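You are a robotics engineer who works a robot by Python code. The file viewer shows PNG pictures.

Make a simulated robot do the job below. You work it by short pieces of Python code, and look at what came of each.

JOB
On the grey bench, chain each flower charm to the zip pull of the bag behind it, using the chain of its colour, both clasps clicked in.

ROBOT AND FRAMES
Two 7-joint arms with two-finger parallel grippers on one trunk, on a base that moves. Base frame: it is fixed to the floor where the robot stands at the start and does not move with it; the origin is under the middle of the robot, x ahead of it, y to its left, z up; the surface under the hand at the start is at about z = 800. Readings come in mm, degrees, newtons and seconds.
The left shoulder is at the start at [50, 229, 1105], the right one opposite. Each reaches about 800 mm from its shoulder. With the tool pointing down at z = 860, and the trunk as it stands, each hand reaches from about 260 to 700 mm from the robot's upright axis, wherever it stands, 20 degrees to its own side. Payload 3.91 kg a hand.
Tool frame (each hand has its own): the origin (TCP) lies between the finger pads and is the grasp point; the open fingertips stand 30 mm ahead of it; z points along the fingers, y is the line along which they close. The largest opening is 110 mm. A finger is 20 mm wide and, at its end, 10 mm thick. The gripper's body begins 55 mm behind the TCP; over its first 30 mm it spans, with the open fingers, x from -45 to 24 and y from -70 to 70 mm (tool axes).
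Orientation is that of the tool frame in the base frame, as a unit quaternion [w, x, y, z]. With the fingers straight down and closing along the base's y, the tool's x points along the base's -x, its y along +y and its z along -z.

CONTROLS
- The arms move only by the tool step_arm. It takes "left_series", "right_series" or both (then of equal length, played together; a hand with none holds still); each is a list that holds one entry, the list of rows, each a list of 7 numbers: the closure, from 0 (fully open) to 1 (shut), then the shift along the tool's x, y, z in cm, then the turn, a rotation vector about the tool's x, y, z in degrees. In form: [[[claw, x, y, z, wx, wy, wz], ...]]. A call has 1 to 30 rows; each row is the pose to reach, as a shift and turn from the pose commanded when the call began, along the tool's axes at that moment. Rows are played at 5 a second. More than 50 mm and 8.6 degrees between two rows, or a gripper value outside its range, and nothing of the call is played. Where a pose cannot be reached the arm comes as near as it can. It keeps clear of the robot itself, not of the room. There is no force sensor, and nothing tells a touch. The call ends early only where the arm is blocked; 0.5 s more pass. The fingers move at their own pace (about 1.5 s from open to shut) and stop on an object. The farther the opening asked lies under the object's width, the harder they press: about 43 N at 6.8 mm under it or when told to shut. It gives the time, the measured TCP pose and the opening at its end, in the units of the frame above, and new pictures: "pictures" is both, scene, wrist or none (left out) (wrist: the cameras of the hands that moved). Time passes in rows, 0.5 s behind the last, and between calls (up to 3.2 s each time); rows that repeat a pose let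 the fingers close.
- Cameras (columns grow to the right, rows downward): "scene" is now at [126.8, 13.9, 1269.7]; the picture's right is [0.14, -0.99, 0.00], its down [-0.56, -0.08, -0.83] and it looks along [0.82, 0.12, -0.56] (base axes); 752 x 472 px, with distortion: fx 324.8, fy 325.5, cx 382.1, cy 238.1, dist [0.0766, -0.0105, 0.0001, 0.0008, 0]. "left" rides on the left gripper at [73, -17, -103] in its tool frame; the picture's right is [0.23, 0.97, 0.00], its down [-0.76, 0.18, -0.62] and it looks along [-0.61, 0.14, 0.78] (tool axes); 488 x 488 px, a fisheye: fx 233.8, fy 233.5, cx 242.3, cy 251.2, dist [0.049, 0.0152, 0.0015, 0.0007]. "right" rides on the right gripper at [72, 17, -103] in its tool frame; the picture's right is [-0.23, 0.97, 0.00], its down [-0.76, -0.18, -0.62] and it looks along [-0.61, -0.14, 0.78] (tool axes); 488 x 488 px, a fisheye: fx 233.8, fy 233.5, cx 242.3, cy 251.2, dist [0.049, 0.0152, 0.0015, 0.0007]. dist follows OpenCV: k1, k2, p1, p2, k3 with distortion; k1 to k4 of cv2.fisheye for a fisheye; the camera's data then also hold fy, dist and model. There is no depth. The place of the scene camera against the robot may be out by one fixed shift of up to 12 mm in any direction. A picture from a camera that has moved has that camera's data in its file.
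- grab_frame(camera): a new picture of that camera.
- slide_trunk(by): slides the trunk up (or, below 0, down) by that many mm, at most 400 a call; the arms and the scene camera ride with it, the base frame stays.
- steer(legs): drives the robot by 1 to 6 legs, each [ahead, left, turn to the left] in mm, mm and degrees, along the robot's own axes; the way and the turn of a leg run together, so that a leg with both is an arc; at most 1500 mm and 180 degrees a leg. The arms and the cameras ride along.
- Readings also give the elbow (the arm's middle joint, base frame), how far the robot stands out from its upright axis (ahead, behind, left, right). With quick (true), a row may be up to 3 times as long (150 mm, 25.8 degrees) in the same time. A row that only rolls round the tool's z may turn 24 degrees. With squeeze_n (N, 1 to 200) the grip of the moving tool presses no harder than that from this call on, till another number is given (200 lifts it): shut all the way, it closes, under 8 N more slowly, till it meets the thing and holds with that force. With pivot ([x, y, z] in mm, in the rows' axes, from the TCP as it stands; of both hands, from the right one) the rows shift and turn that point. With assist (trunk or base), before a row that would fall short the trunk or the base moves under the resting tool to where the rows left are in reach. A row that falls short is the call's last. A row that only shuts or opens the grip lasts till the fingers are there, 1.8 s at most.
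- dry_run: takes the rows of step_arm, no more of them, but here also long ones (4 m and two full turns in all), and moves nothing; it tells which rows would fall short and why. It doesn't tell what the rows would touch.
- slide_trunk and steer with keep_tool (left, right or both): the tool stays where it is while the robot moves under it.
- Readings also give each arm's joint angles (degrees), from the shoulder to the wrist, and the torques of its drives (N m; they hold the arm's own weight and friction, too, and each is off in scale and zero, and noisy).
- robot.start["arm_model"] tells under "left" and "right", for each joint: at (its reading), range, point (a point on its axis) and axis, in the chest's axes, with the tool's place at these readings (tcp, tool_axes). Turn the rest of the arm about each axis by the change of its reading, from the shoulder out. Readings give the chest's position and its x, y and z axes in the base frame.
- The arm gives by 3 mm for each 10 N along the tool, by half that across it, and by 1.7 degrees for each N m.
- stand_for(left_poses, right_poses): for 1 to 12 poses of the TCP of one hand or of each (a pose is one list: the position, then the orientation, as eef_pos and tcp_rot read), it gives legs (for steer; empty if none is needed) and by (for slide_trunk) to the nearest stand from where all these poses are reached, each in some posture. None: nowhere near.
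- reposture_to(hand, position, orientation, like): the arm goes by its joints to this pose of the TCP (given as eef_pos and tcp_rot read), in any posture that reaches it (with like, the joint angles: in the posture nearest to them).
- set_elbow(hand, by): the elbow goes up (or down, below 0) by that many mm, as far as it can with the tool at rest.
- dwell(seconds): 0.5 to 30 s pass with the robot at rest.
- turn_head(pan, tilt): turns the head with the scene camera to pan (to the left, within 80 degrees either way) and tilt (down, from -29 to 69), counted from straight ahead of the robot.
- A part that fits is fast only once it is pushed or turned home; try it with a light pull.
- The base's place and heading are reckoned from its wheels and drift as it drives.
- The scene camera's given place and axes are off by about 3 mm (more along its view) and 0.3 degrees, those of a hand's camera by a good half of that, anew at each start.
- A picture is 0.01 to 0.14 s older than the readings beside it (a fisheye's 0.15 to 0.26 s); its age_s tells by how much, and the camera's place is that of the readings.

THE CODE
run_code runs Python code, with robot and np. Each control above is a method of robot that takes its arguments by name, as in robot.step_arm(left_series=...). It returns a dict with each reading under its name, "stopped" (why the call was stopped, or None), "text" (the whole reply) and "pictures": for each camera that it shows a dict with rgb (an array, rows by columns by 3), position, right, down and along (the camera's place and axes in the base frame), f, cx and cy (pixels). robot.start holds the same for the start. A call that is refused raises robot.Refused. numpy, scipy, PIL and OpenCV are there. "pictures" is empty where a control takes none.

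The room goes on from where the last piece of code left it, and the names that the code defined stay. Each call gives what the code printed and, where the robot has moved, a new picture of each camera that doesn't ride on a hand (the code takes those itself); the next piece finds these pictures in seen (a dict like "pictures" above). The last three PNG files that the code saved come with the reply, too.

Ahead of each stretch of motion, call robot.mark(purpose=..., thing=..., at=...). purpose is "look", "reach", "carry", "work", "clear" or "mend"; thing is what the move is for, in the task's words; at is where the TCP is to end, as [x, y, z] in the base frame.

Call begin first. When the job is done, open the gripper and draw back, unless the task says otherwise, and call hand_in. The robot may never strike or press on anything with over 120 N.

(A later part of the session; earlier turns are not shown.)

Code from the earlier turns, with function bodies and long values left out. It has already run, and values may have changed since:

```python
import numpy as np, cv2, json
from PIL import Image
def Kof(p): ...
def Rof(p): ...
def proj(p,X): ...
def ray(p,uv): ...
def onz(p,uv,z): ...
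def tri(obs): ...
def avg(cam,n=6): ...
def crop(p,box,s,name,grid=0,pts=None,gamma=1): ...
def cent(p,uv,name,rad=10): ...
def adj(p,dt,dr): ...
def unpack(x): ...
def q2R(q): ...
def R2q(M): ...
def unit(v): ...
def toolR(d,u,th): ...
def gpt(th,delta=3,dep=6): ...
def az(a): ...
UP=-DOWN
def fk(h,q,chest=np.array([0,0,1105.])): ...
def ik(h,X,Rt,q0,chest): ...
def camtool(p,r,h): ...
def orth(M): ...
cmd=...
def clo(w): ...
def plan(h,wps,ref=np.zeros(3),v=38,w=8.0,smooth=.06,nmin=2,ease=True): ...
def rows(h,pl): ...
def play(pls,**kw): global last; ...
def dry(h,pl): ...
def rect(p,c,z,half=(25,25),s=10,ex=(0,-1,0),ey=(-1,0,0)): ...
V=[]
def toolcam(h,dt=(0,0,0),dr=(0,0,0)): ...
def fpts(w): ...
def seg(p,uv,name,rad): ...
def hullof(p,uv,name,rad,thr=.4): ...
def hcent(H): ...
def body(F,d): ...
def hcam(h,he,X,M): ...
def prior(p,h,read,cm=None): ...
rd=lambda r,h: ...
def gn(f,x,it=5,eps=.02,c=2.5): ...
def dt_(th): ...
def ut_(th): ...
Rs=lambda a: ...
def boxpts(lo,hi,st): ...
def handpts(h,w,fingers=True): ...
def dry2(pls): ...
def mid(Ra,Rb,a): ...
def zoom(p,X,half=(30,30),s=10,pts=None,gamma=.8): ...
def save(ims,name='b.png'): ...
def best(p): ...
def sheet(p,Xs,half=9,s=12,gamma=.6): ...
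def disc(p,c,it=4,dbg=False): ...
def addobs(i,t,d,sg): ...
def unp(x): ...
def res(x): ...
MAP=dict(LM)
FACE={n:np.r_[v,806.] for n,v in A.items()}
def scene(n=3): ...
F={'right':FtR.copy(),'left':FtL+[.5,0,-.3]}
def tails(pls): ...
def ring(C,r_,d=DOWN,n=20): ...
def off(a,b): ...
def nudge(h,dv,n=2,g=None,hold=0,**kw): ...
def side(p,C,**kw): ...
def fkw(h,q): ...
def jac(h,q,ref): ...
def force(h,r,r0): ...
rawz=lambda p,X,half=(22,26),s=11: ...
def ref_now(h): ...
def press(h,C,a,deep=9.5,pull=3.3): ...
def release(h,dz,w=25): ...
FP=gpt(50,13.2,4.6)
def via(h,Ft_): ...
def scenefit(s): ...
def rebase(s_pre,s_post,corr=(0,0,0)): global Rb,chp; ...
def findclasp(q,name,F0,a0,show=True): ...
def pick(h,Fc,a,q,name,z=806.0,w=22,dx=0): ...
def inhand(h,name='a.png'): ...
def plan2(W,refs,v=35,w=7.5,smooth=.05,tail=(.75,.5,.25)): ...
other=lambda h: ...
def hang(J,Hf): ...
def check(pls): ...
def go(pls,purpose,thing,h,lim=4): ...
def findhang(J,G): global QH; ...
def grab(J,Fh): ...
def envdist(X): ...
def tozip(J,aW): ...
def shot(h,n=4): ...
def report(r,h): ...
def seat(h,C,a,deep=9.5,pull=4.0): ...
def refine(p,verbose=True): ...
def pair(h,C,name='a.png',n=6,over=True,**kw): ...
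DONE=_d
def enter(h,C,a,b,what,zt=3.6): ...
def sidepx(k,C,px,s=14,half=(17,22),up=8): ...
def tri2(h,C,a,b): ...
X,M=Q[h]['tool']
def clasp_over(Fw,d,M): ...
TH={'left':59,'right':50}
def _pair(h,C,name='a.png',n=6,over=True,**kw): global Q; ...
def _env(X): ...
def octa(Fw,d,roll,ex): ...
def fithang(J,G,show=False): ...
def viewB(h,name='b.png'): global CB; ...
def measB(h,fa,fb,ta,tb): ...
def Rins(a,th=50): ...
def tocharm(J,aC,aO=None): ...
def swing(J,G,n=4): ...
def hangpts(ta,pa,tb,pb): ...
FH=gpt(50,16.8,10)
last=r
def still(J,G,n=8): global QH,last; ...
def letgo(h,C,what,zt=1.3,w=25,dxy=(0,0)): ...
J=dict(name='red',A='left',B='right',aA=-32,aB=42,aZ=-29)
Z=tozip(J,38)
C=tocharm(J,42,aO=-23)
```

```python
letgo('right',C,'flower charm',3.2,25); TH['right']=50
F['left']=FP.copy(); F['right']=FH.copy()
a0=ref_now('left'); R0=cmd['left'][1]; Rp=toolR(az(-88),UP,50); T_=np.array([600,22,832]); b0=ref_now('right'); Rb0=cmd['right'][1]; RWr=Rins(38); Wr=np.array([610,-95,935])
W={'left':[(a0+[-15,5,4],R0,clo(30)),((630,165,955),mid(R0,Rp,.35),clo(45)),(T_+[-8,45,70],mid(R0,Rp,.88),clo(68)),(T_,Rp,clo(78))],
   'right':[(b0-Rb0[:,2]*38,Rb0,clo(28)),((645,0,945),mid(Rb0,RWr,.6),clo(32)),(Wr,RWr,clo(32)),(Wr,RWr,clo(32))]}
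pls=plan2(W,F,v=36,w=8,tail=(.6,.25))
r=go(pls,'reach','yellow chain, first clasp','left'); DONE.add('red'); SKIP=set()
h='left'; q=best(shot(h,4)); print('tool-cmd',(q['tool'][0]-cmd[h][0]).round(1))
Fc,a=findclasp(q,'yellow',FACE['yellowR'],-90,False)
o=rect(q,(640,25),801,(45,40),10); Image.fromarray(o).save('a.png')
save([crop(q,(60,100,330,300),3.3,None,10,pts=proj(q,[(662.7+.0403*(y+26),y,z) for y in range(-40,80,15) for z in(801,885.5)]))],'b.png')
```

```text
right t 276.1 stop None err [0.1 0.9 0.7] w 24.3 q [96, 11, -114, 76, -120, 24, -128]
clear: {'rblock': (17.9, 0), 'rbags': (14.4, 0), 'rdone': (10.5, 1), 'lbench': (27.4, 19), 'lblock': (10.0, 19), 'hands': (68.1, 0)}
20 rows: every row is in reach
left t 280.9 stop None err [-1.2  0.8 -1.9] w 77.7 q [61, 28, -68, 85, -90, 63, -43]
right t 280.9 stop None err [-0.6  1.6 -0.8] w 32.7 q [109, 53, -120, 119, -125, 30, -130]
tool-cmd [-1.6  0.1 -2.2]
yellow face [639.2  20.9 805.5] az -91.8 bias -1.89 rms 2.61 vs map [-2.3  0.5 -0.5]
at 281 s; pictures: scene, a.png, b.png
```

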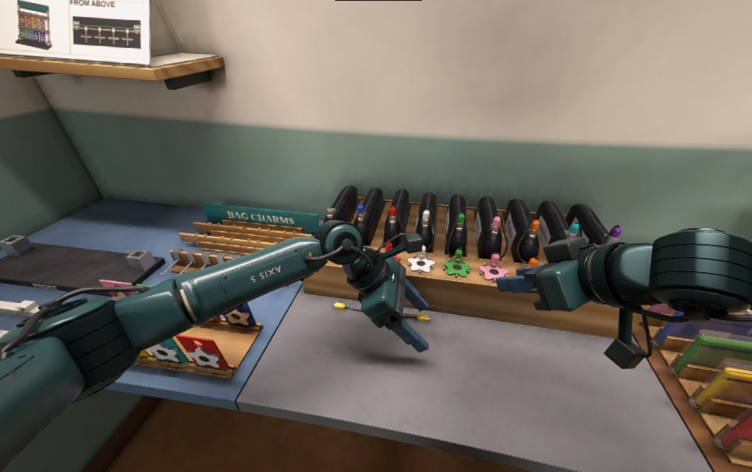

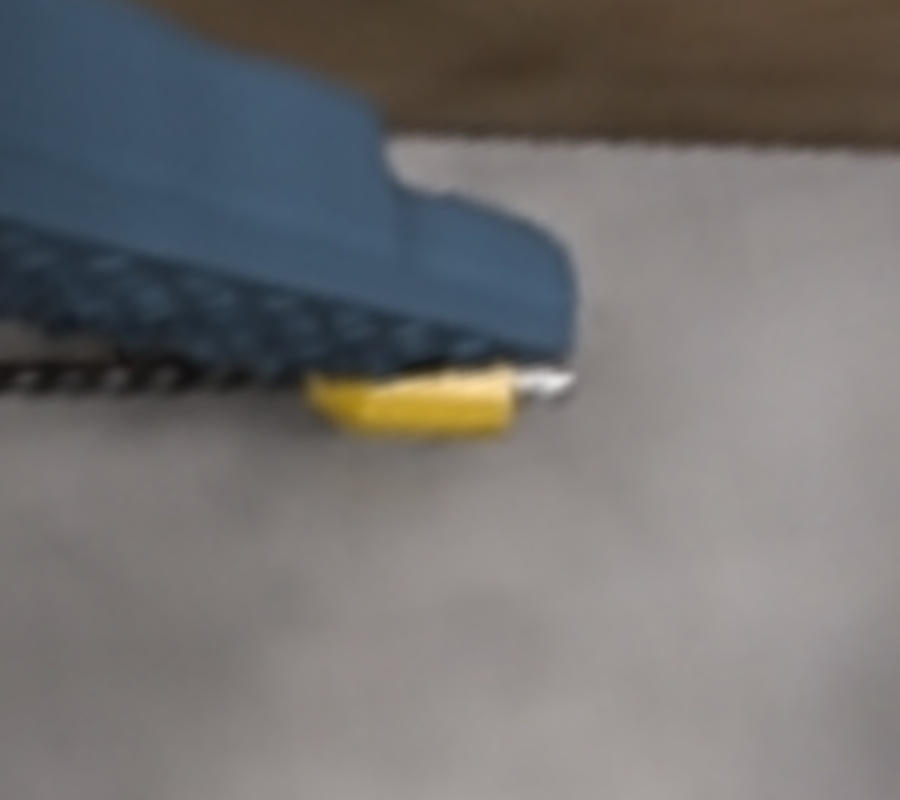

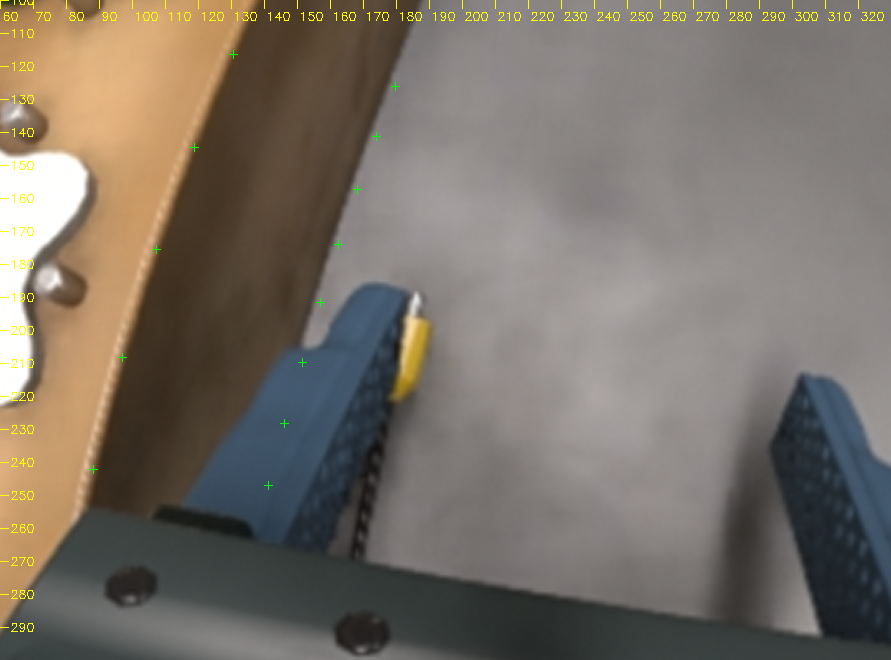

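```python
Rp=cmd['left'][1].copy()
pl=plan2({'left':[((605.2,21.5,820),Rp,clo(90))]},F,v=6,tail=(.5,))['left']
r=go({'left':pl},'reach','yellow chain, first clasp','left',lim=1)
q=best(shot(h,4)); X,M=q['tool']; print('tool-cmd',(X-cmd[h][0]).round(1),'far pad x',(X+M@(F[h]+[0,-last['left_width']/2,0])).round(1),(X+M@(F[h]+[0,last['left_width']/2,0])).round(1))
Image.fromarray(rect(q,(645,25),801,(40,30),10)).save('a.png')
qR=best(shot('right',4)); save([zoom(qR,(650,25,815),(30,25),9),zoom(scene(3),(650,25,815),(30,25),9)],'b.png')
```

```text
clear: {'lbench': (15.4, 3), 'lblock': (-1.2, 3), 'ldone': (44.5, 3), 'hands': (96.9, 3)}
4 rows: every row is in reach
Traceback (most recent call last):
  File "code129", line 4, in <module>
    r=go({'left':pl},'reach','yellow chain, first clasp','left',lim=1)
  File "code48", line 21, in go
    assert 'every row is in reach' in r['text'] and min(v[0] for v in mn.values())>lim and mn['hands'][0]>20,'not clear'
           ^^^^^^^^^^^^^^^^^^^^^^^^^^^^^^^^^^^^^^^^^^^^^^^^^^^^^^^^^^^^^^^^^^^^^^^^^^^^^^^^^^^^^^^^^^^^^^^^^
AssertionError: not clear
at 281 s; pictures: scene
```

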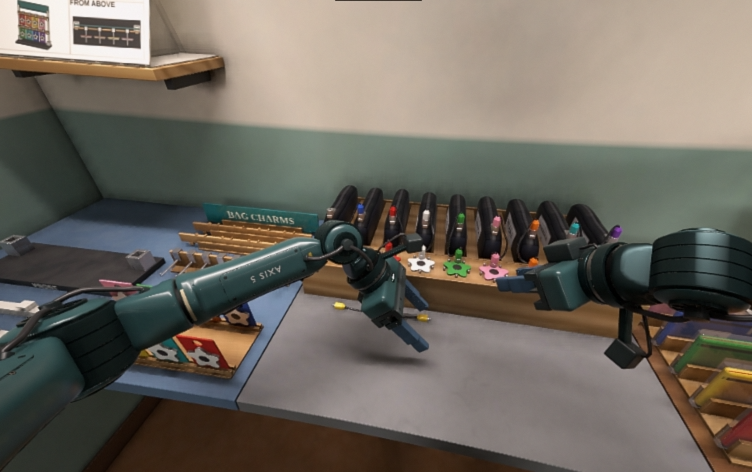

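```python
pl=plan2({'left':[((604.8,21.5,820),Rp,clo(90))]},F,v=6,tail=(.5,))['left']
r=go({'left':pl},'reach','yellow chain, first clasp','left',lim=-1.5)
q=best(shot(h,4)); X,M=q['tool']; print('tool-cmd',(X-cmd[h][0]).round(1),'pads',(X+M@(F[h]+[0,-last['left_width']/2,0])).round(1),(X+M@(F[h]+[0,last['left_width']/2,0])).round(1))
Image.fromarray(rect(q,(645,25),801,(40,30),10)).save('a.png')
qR=best(shot('right',4)); save([zoom(qR,(650,25,815),(30,25),9),zoom(scene(3),(650,25,815),(30,25),9)],'b.png')
```

```text
clear: {'lbench': (15.4, 3), 'lblock': (-0.8, 3), 'ldone': (44.9, 3), 'hands': (96.9, 3)}
4 rows: every row is in reach
left t 282.2 stop None err [-0.1  2.9 -2.9] w 92.5 q [60, 27, -68, 82, -90, 63, -45]
tool-cmd [-0.1  1.7 -2.5] pads [650.9  24.8 817.5] [558.5  21.8 817.3]
at 282 s; pictures: scene, a.png, b.png
```

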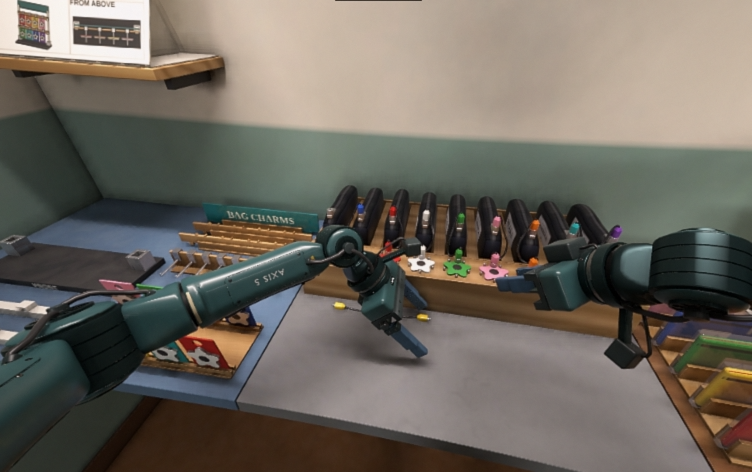

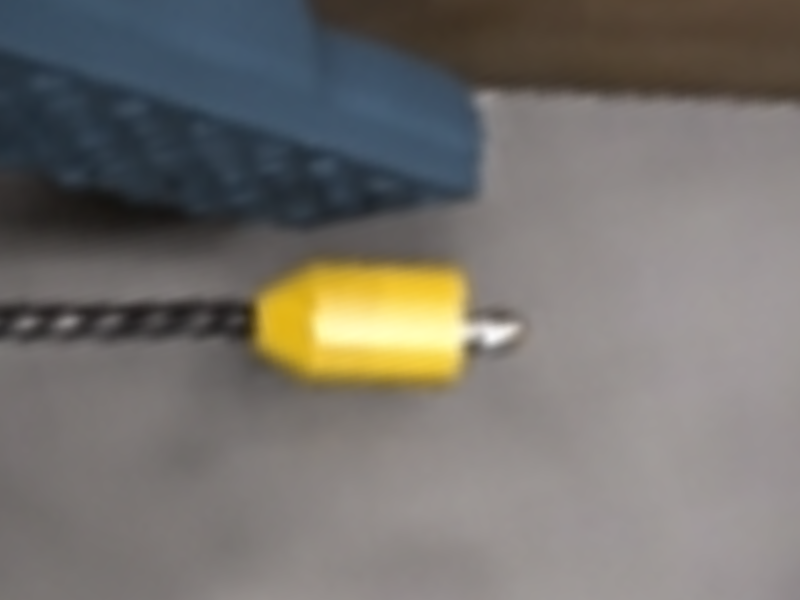

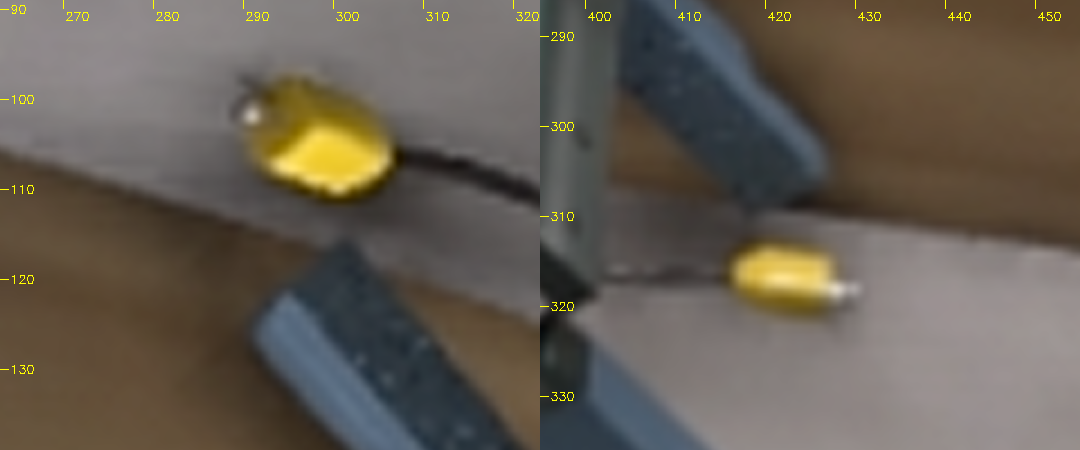

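```python
pl=plan2({'left':[((603,20,807.3),Rp,clo(90))]},F,v=6,tail=(.5,))['left']
pl+=[(pl[-1][0],Rp,clo(w)) for w in(88,78,66,54,42,31,23,19,19)]
r=go({'left':pl},'reach','yellow chain, first clasp','left',lim=-1.5)
_=inhand('left')
q=best(V[-1]); print('tool-cmd',(q['tool'][0]-cmd[h][0]).round(1)); Fc,a=findclasp(q,'yellow',np.array([607,20,805.5]),-88,False)
```

```text
clear: {'lbench': (2.7, 12), 'lblock': (-0.5, 0), 'hands': (93.0, 3)}
13 rows: every row is in reach
left t 286.2 stop None err [-0.8  2.3 -1.7] w 19.0 q [59, 27, -68, 81, -91, 62, -46]
tool-cmd [-0.1  1.  -1.9]
yellow face [605.3  29.3 805.5] az -87.6 bias -0.79 rms 1.99 vs map [-1.7  9.3  0. ]
at 286 s; pictures: scene, a.png
```

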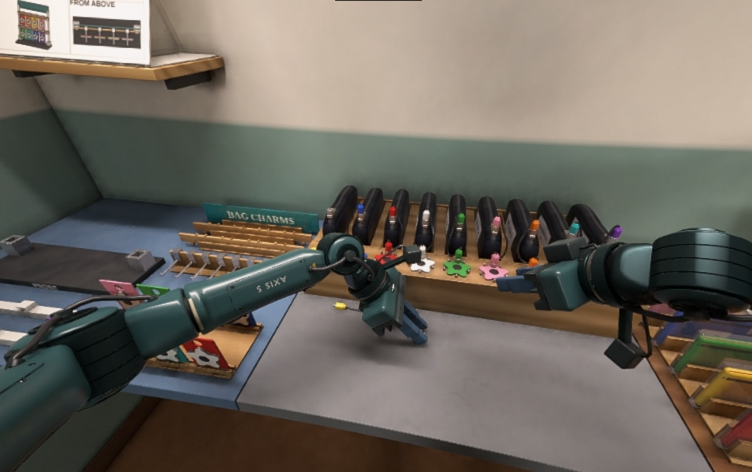

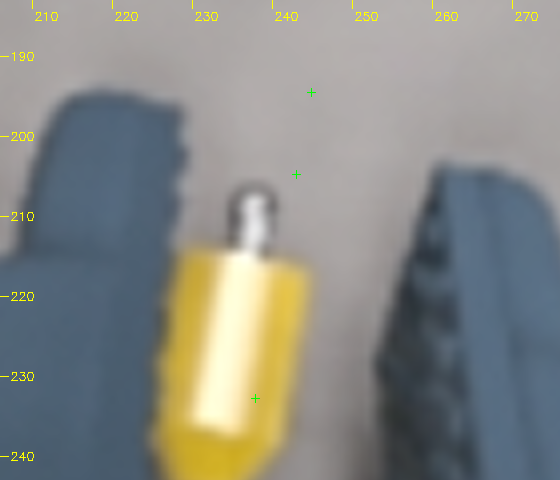

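```python
p,M,g=cmd['left']; dv=-7.8*az(-88)+[2.6,0,0]
pl=[(p+[2.6,1.5,.3],M,g),(p+dv*.75+[.6,0,.3],M,g),(p+dv,M,g),(p+dv,M,1.0)]
r=go({'left':pl},'reach','yellow chain, first clasp','left',lim=1); _=inhand('left')
```

```text
clear: {'lbench': (2.7, 3), 'lblock': (2.8, 0), 'hands': (94.6, 0)}
4 rows: every row is in reach
left t 287.4 stop None err [ 1.4  3.2 -0.5] w 9.8 q [59, 28, -68, 81, -90, 62, -47]
at 287 s; pictures: scene, a.png
```

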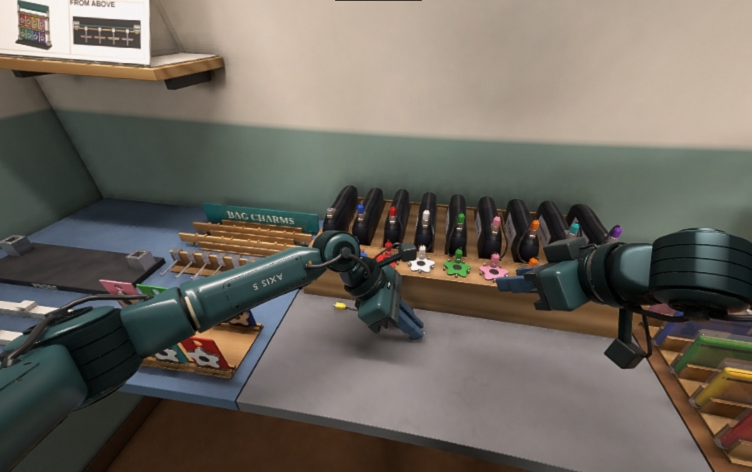

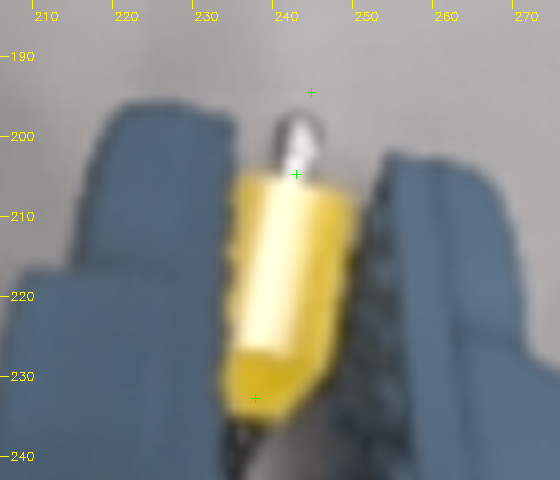

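```python
F['left']=gpt(50,12.2,4.6)
J=dict(name='yellow',A='left',B='right',aA=-28,aB=44,aZ=-17)
Hf=np.array([610,160,995.]); G=hang(J,Hf); RA=Rins(J['aA']); RB=Rins(J['aB']); pg=G-az(J['aB'])*45+[0,0,3]
R0=cmd['left'][1]; b0=ref_now('right'); Rb0=cmd['right'][1]
W={'left':[((595,38,838),mid(R0,RA,.04),1),((586,85,915),mid(R0,RA,.4),1),((592,128,980),mid(R0,RA,.75),1),((603,150,995),mid(R0,RA,.94),1),(Hf,RA,1)],
   'right':[(b0,Rb0,clo(32)),((602,-65,925),mid(Rb0,RB,.3),clo(32)),((590,20,895),mid(Rb0,RB,.7),clo(32)),(pg+[0,-42,10],RB,clo(32)),(pg,RB,clo(32))]}
pls=plan2(W,F,v=30,w=7.5,tail=(.85,.6,.35,.12)); r=go(pls,'carry','yellow chain up to the other hand','left')
Fh=still(J,G)
```

```text
clear: {'lbench': (16.4, 0), 'lblock': (8.9, 0), 'hands': (65.4, 21)}
22 rows: every row is in reach
left t 292.3 stop None err [ 0.   1.2 -1.1] w 9.8 q [82, 57, -76, 124, -123, 60, -135]
right t 292.3 stop None err [-0.1  1.9  0.7] w 32.7 q [90, 17, -108, 105, -145, 45, -107]
change [83, 48, 31, 19, 10]
left discs ['ye', 'bl', 're', 'wh', 'gr'] tool-cmd [ 0.7  0.1 -1.3] [-0. -0.  0.] rms 0.2
hanging face [617.5 156.9 859.3] vs guess [ 0.7  0.5 -1.2] tilt fwd -1.5 left -0.0 roll -32 bias [-0.7 -0.6  0.4 -1.1  0.4] rms 1.13
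at 300 s; pictures: scene, a.png
```

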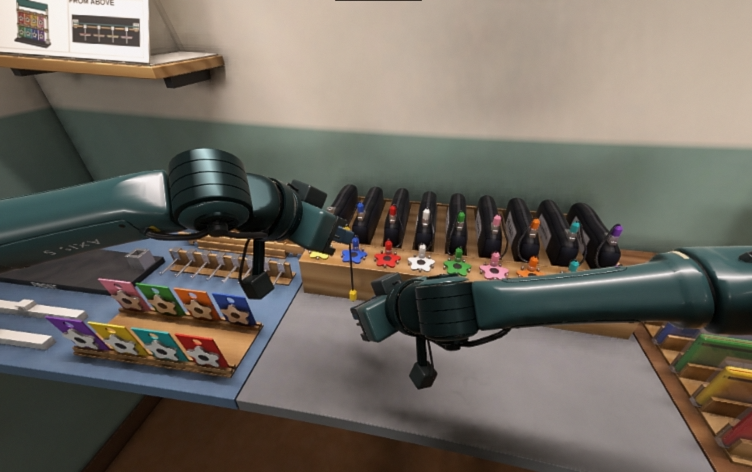

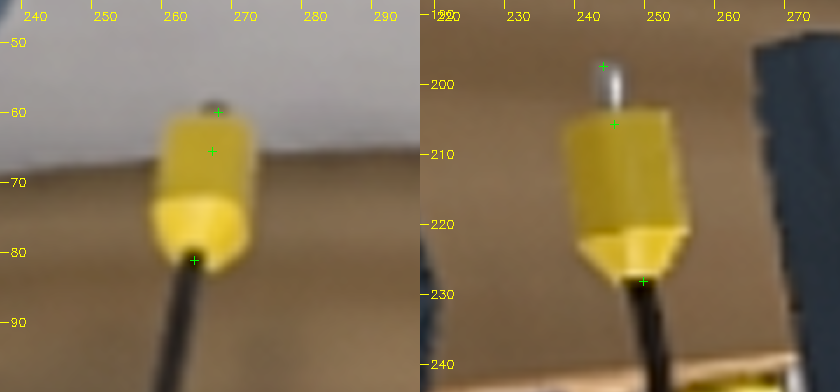

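```python
Fm=hangpts((264.5,80.6),(267.7,59.7),(249.3,228),(244.8,196.7)); FH=gpt(50,17.2,9.7); _=grab(J,.5*Fm+.5*Fh)
```

```text
face [616.3 156.4 859.2] vs guess [-0.5  0.  -1.3] tilt fwd,left [-2.3  2.4]
clear: {'rblock': (29.0, 4), 'hands': (32.8, 5)}
6 rows: every row is in reach
right t 301.8 stop None err [ 0.4  1.1 -0.1] w 9.7 q [90, 10, -109, 93, -140, 40, -111]
at 303 s; pictures: scene, a.png
```

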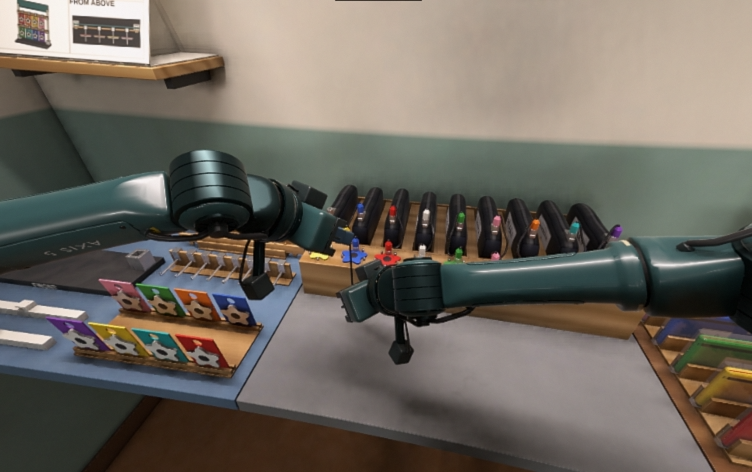

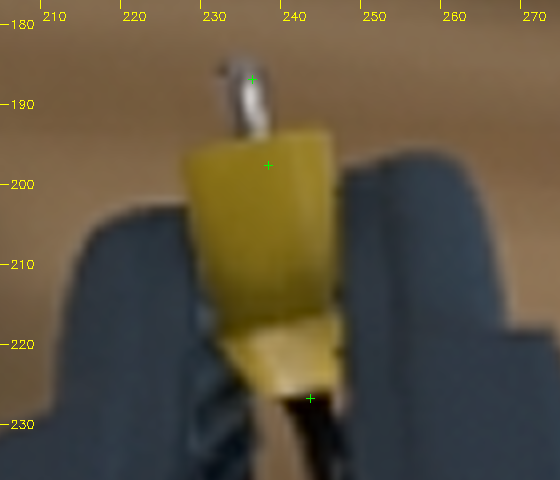

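```python
Z=tozip(J,40); print(np.round(Q['ex'],2)[:,:2].tolist()); viewB('right')
```

```text
tail gap [128, 117, 110, 104, 103, 105, 106, 106, 107, 109, 110, 111]
clear: {'rblock': (33.3, 0), 'rdone': (38.0, 11), 'lbags': (12.9, 11), 'ldone': (40.8, 10), 'hands': (36.0, 0)}
12 rows: every row is in reach
left t 305.4 stop None err [ 1.4 -1.3  0.8] w 9.8 q [80, 44, -78, 84, -120, 49, -151]
right t 305.4 stop None err [1.2 1.6 0.2] w 9.7 q [103, 6, -106, 70, -100, 36, -143]
face - socket by pose [ 2.  -1.4 11.6] tool-cmd [ 2.  -1.4 -0.2] discs 3 3
[[-0.18, -0.98], [0.71, -0.7]]
at 305 s; pictures: scene, a.png, b.png
```

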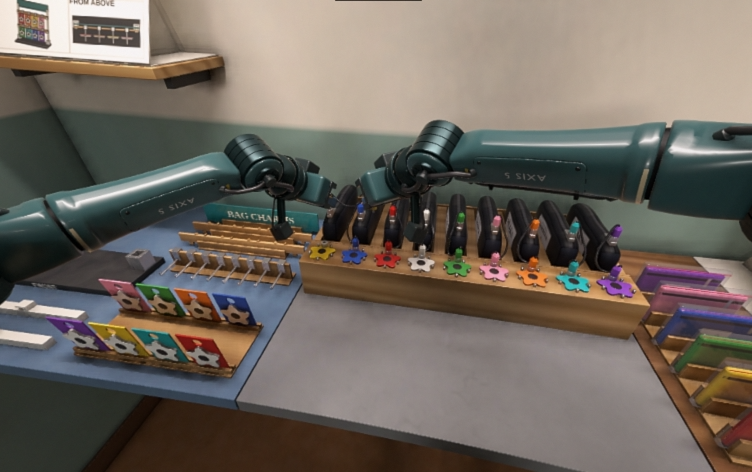

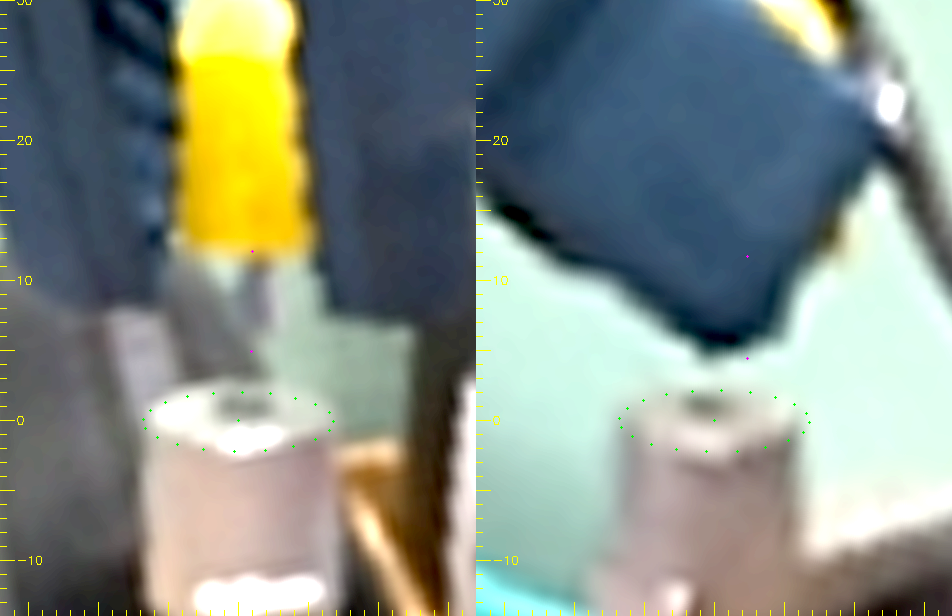

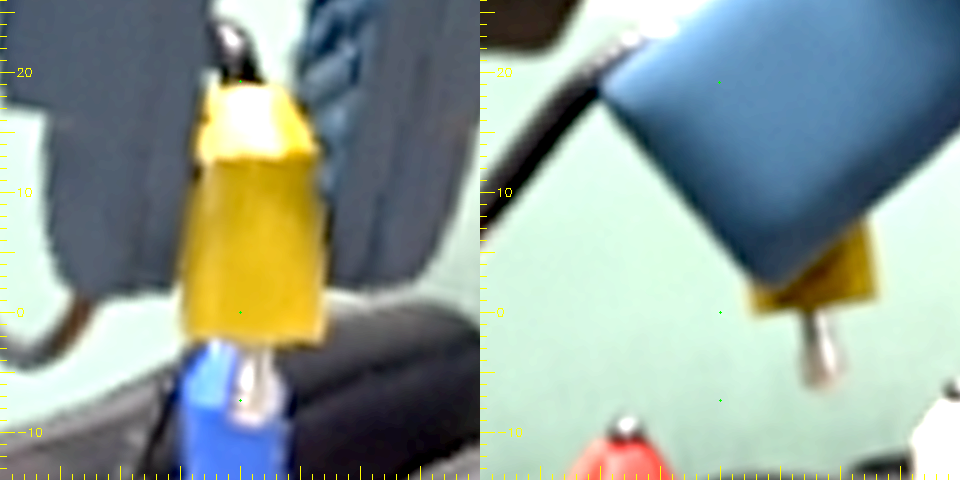

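```python
f=measB('right',(252,330),(815,307),(254,160),(791,150)); F['right']=np.array([f[0],0,f[2]]); TH['right']=58
print('face beyond the finger corner by',(F['right']-[10,0,30])@dt_(58))
enter('left',Z,.65,3.05,'zip pull',zt=4.2)
```

```text
face in tool [14.1 -0.  27.2] [array([-0. , -0.3]), array([0. , 0.3])] was [ 9.4  0.  33.6] theta 58.3 side 1.8 [array([-0. , -0.2]), array([0. , 0.2])]
face beyond the finger corner by 1.9829637494340404
e [ 3.1 -1.2  0. ] corr [-2.1  0.8 -0. ] dz -7.6
left t 306.5 stop None err [ 0.6 -0.7  3.2] w 9.8 q [80, 45, -78, 85, -121, 49, -150]
force [-3.5  1.1  5.2]
face - socket by pose [-1.7 -0.1  6.5] tool-cmd [ 0.2 -1.   2.1] discs 3 3
at 307 s; pictures: scene, a.png
```

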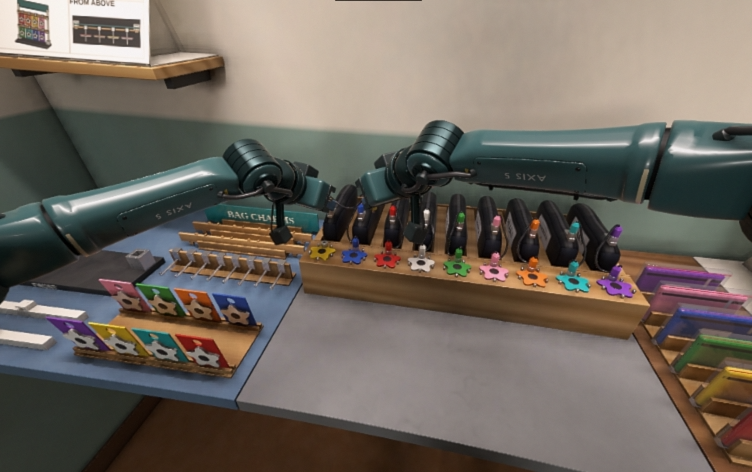

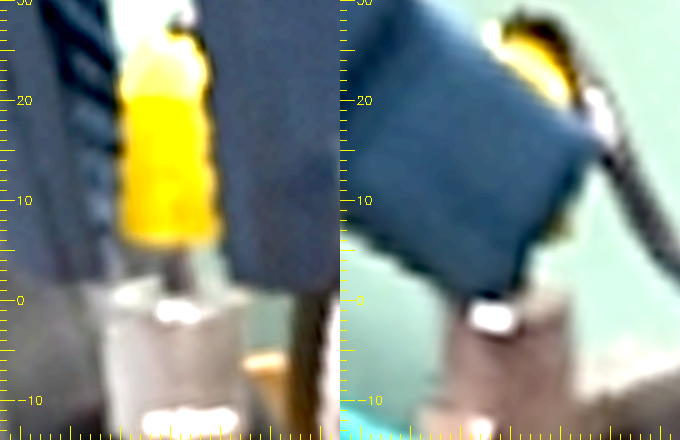

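```python
seat('left',Z,J['aZ'],deep=10,pull=6.0)
```

```text
left t 309.4 stop None err [ 0.6 -0.5  1. ] w 9.8 q [80, 45, -79, 85, -120, 48, -150]
force [ 1.3 -0.1 -1.8]
face - socket by pose [-2.3  0.2  5.5] tool-cmd [-0.3 -0.7 -0.5] discs 3 3
at 310 s; pictures: scene, a.png
```

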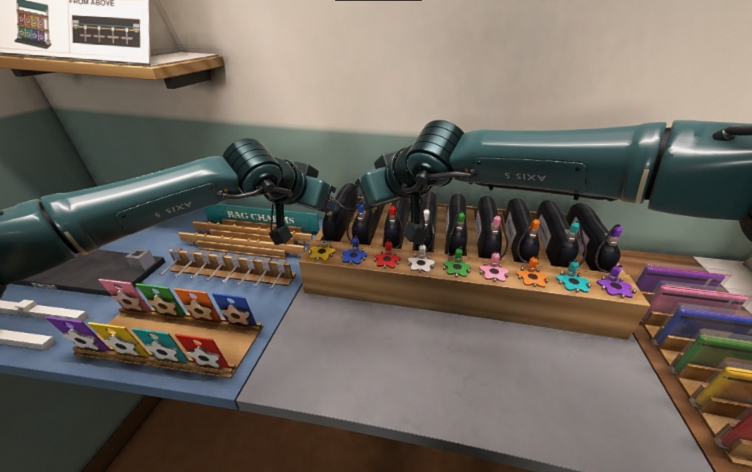

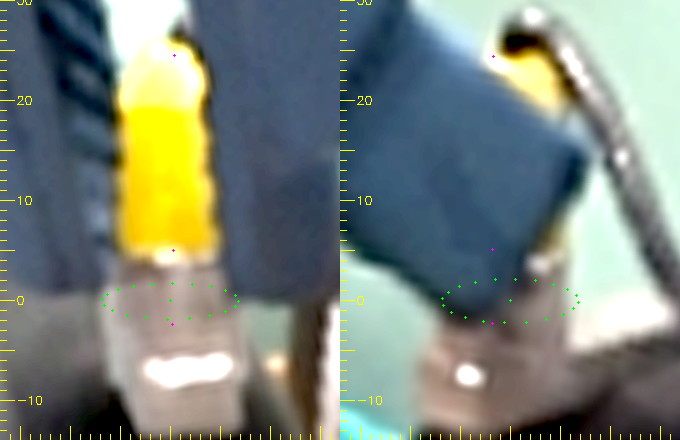

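```python
letgo('left',Z,'zip pull',1.3); C=tocharm(J,42,aO=-15)
```

```text
left t 311.0 stop None err [ 0.9 -0.6  0.2] w 24.4 q [80, 45, -79, 85, -121, 48, -149]
clear: {'rblock': (17.6, 9), 'rbags': (7.5, 9), 'rdone': (23.5, 9), 'lbags': (17.1, 0), 'ldone': (38.4, 0), 'hands': (42.9, 5)}
10 rows: every row is in reach
left t 313.4 stop None err [1.1 1.2 1. ] w 29.9 q [78, 65, -77, 100, -116, 46, -153]
right t 313.4 stop None err [ 1.5  1.9 -0.6] w 9.7 q [90, -11, -110, 52, -119, 24, -130]
face - socket by pose [-0.8 -0.8 12.1] tool-cmd [-1.  -0.5  0.4] discs 2 4
ex [[0.57, -0.82], [-0.57, -0.82]]
at 313 s; pictures: scene, a.png
```

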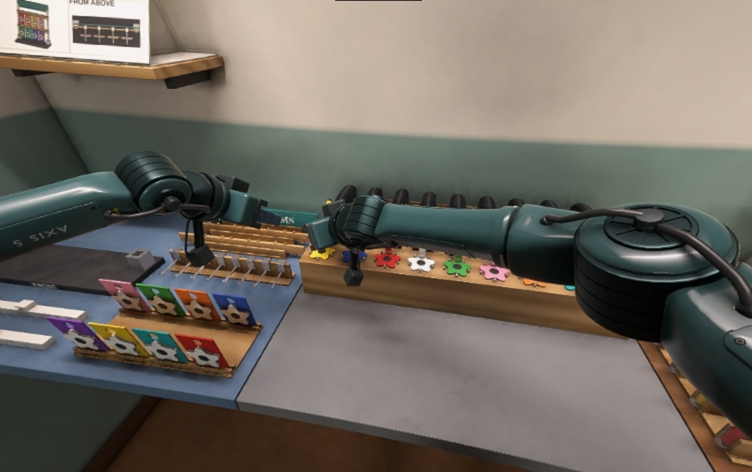

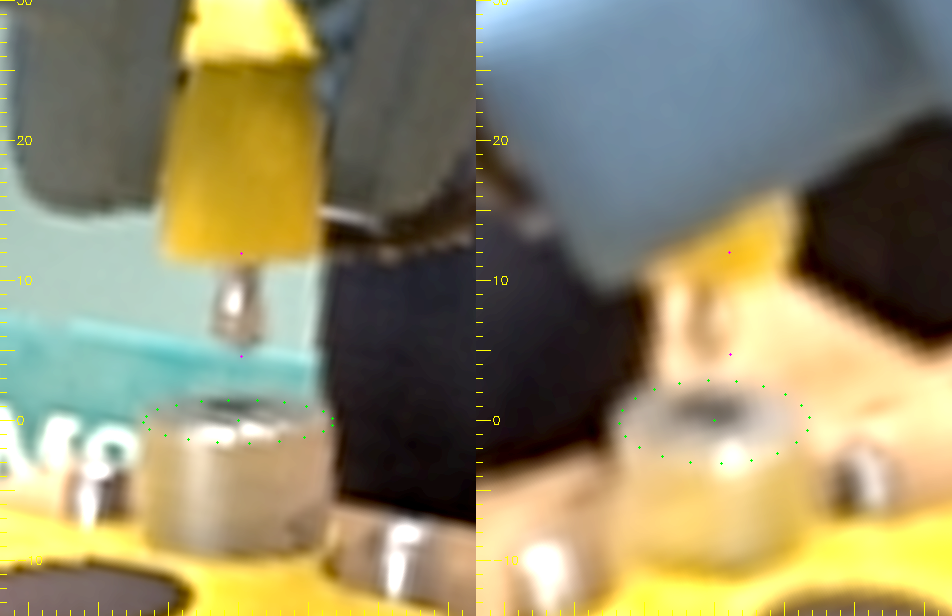

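```python
enter('right',C,.15,.3,'flower charm')
```

```text
e [-0.1 -0.3  0. ] corr [-0.1 -0.1 -0. ] dz -8.2
right t 314.6 stop None err [1.  0.3 1.5] w 9.7 q [89, -11, -110, 51, -120, 23, -130]
force [2.6 3.8 1.5]
face - socket by pose [0.4 0.6 5.6] tool-cmd [0.3 0.9 2. ] discs 1 4
at 315 s; pictures: scene, a.png
```

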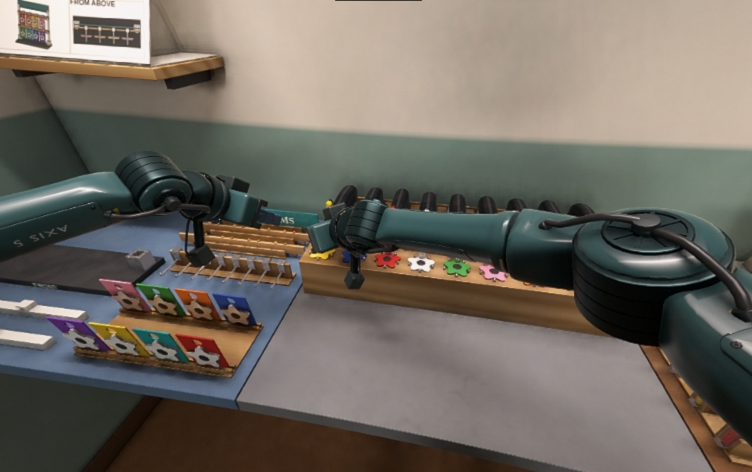

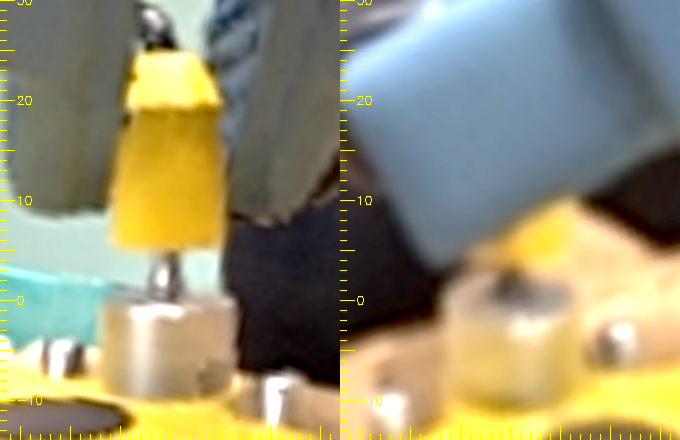

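```python
SKIP={'yellow'}; seat('right',C,J['aC'],deep=10,pull=5.5)
```

```text
right t 316.7 stop None err [ 2.8 -0.7  0.1] w 9.7 q [90, -11, -110, 51, -120, 24, -130]
force [ 3.   2.9 -3.2]
face - socket by pose [ 1.7 -1.   5.4] tool-cmd [ 1.6 -0.6 -0.1] discs 0 2
at 317 s; pictures: scene, a.png
```

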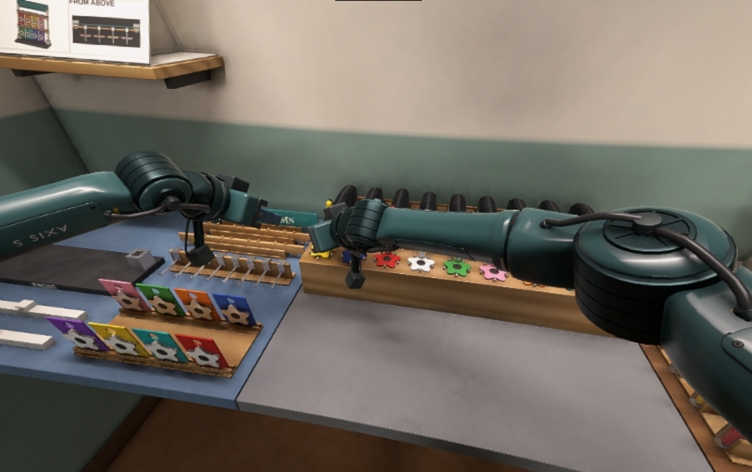

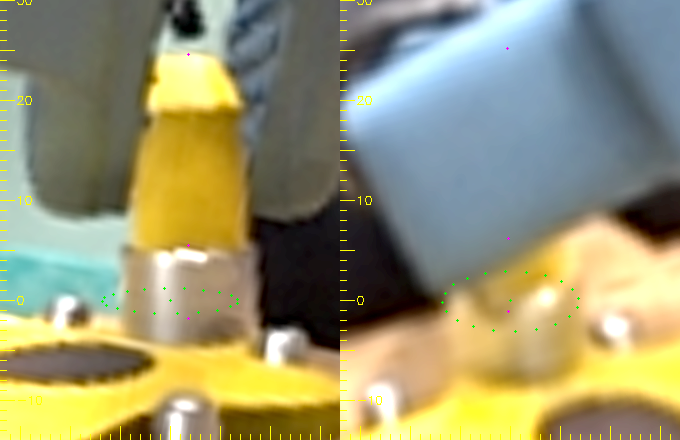

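```python
letgo('right',C,'flower charm',1.5,25,dxy=(-.8,.4)); pair('right',C,n=4,s=10)
print({k:v.round(1) for k,v in MAP.items()})
```

```text
right t 317.5 stop None err [1.7 0.1 1.8] w 24.2 q [89, -11, -110, 51, -120, 24, -130]
face - socket by pose [0.6 0.  3.4] tool-cmd [1.2 0.  2. ] discs 0 1
{('d', 'yellow'): array([708.8, 238.2, 888.7]), ('c', 'yellow'): array([726.9, 237.5, 896.8]), ('z', 'yellow'): array([777.8, 235.7, 946.1]), ('d', 'blue'): array([706.3, 172.4, 888.7]), ('c', 'blue'): array([724.4, 171.7, 896.8]), ('z', 'blue'): array([775.2, 170.2, 946.1]), ('d', 'red'): array([703.7, 106.8, 888.7]), ('c', 'red'): array([721.8, 106.1, 896.8]), ('z', 'red'): array([772.6, 104.4, 946.1]), ('d', 'white'): array([701. ,  41.1, 888.7]), ('c', 'white'): array([719. ,  40.3, 896.8]), ('z', 'white'): array([770.1,  38.6, 946.1]), ('d', 'green'): array([698.4, -24.6, 888.7]), ('c', 'green'): array([716.5, -25.4, 896.8]), ('z', 'green'): array([767.6, -27.2, 946.1]), ('d', 'pink'): array([695.8, -90.3, 888.7]), ('c', 'pink'): array([713.8, -91.1, 896.8]), ('z', 'pink'): array([764.9, -92.8, 946.1]), ('d', 'orange'): array([ 693.2, -156. ,  888.7]), ('c', 'orange'): array([ 711.2, -156.8,  896.8]), ('z', 'orange'): array([ 762.4, -158.5,  946.1]), ('d', 'teal'): array([ 690.6, -221.7,  888.7]), ('c', 'teal'): array([ 708.7, -222.5,  896.8]), ('z', 'teal'): array([ 759.9, -224.2,  946.1]), ('d', 'purple'): array([ 688.1, -287.5,  888.7]), ('c', 'purple'): array([ 706.2, -288.2,  896.8]), ('z', 'purple'): array([ 757.1, -290. ,  946.1])}
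at 318 s; pictures: scene, a.png
```

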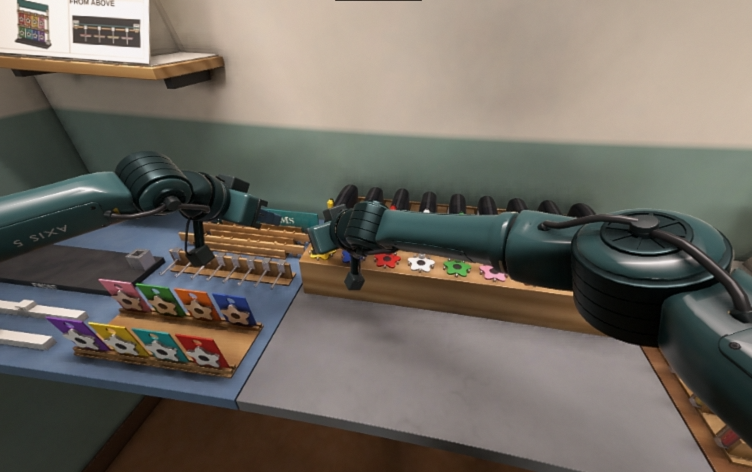

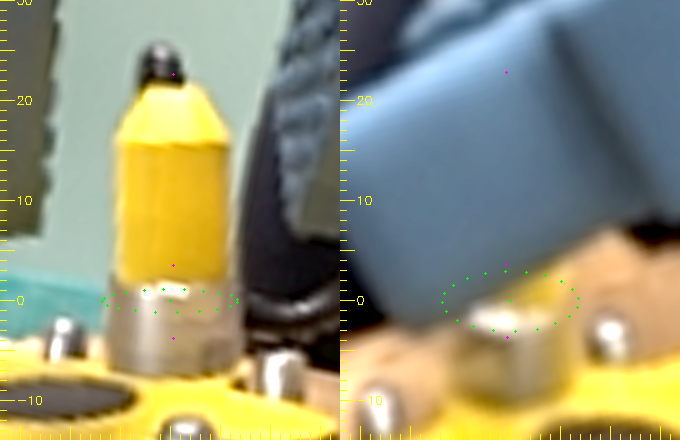

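```python
Z0={'left':np.zeros(3),'right':np.zeros(3)}
pR,MR,gR=cmd['right']; pL,ML,gL=cmd['left']
W={'right':[(pR-MR[:,2]*48,MR,gR),(np.array([625,130,975.]),mid(MR,Rins(8,55),.3),.5),(np.array([600,-150,975.]),Rins(8,55),0.)],
   'left':[(pL-ML[:,2]*20,ML,gL),(np.array([630,335,985.]),mid(ML,Rins(-12,55),.3),.5),(np.array([600,185,975.]),Rins(-12,55),0.)]}
pls=plan2(W,Z0,v=35,w=7.5,smooth=.04)
for a,b in zip(pls['right'],pls['left']): print(a[0].round(0),round(a[2],2),b[0].round(0),round(b[2],2))
check(pls)
print(robot.dry_run(**{k+'_series':[rows(k,v[:30])] for k,v in pls.items()})['text'][:500])
print([(cmd['right'][1].T@(a[0]-pR)).round(1) for a in pls['right'][:4]])
```

```text
[702. 216. 935.] 0.77 [679. 340. 981.] 0.73
[680. 194. 951.] 0.75 [667. 342. 987.] 0.71
[658. 169. 961.] 0.65 [652. 339. 987.] 0.63
[637. 143. 970.] 0.55 [638. 336. 986.] 0.54
[624. 111. 975.] 0.47 [628. 325. 984.] 0.47
[620.  77. 975.] 0.4 [624. 306. 983.] 0.4
[617.  42. 975.] 0.34 [621. 288. 982.] 0.34
[614.   7. 975.] 0.28 [617. 269. 981.] 0.28
[611. -28. 975.] 0.22 [613. 250. 979.] 0.22
[608. -63. 975.] 0.16 [609. 232. 978.] 0.16
[605. -98. 975.] 0.09 [606. 213. 977.] 0.09
[ 602. -124.  975.] 0.05 [603. 199. 976.] 0.05
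[ 601. -141.  975.] 0.02 [601. 190. 975.] 0.02
[ 600. -150.  975.] 0.0 [600. 185. 975.] 0.0
clear: {'rblock': (17.4, 0), 'rbags': (14.8, 0), 'rdone': (12.7, 0), 'hands': (65.1, 0)}
every row is in reach
[array([  0.1,  -0. , -19.2]), array([  3. ,  -1.4, -54. ]), array([ 11.9,  -5.4, -87.6]), array([  22. ,  -10.6, -120.7])]
at 318 s; pictures: scene
```

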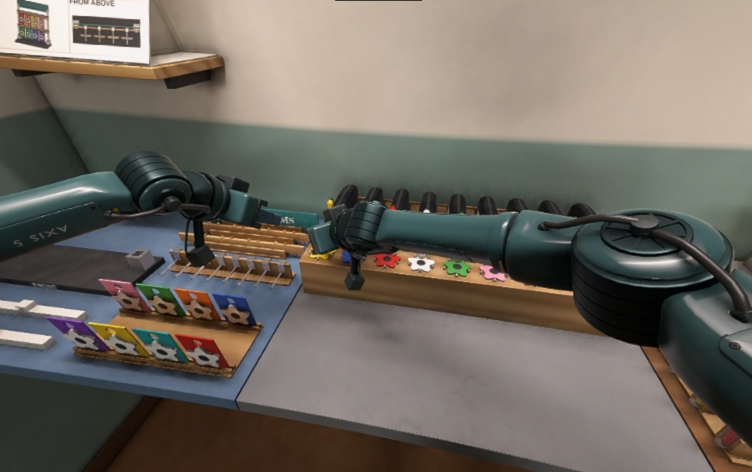

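```python
go(pls,'clear','hands clear of the chained charms and bags','right'); DONE.add('yellow'); SKIP=set()
PL=refine(shot('left',10)); PR=refine(shot('right',10))
from PIL import Image
a=np.concatenate([PL['rgb'],PR['rgb']],1); a=np.clip(a,0,255).astype(np.uint8)
Image.fromarray(a).resize((a.shape[1]*2,a.shape[0]*2),Image.LANCZOS).save('both.png')
```

```text
clear: {'rblock': (17.4, 0), 'rbags': (14.8, 0), 'rdone': (12.7, 0), 'hands': (65.1, 0)}
14 rows: every row is in reach
right t 320.9 stop None err [-1.1  2.1  3. ] w 108.0 q [102, 54, -110, 126, -147, 61, -95]
left t 320.9 stop None err [-0.6  1.1  0.4] w 107.5 q [74, 54, -79, 126, -149, 68, -113]
left discs ['ye', 'wh', 'pi'] tool-cmd [-0.5  2.9 -0.5] [0.06 0.01 0.01] rms 0.9
right discs ['wh', 'gr', 'pi', 'or', 'te', 'pu'] tool-cmd [-1.5  5.2  2.9] [-0.04  0.    0.05] rms 0.9
at 321 s; pictures: scene, both.png
```

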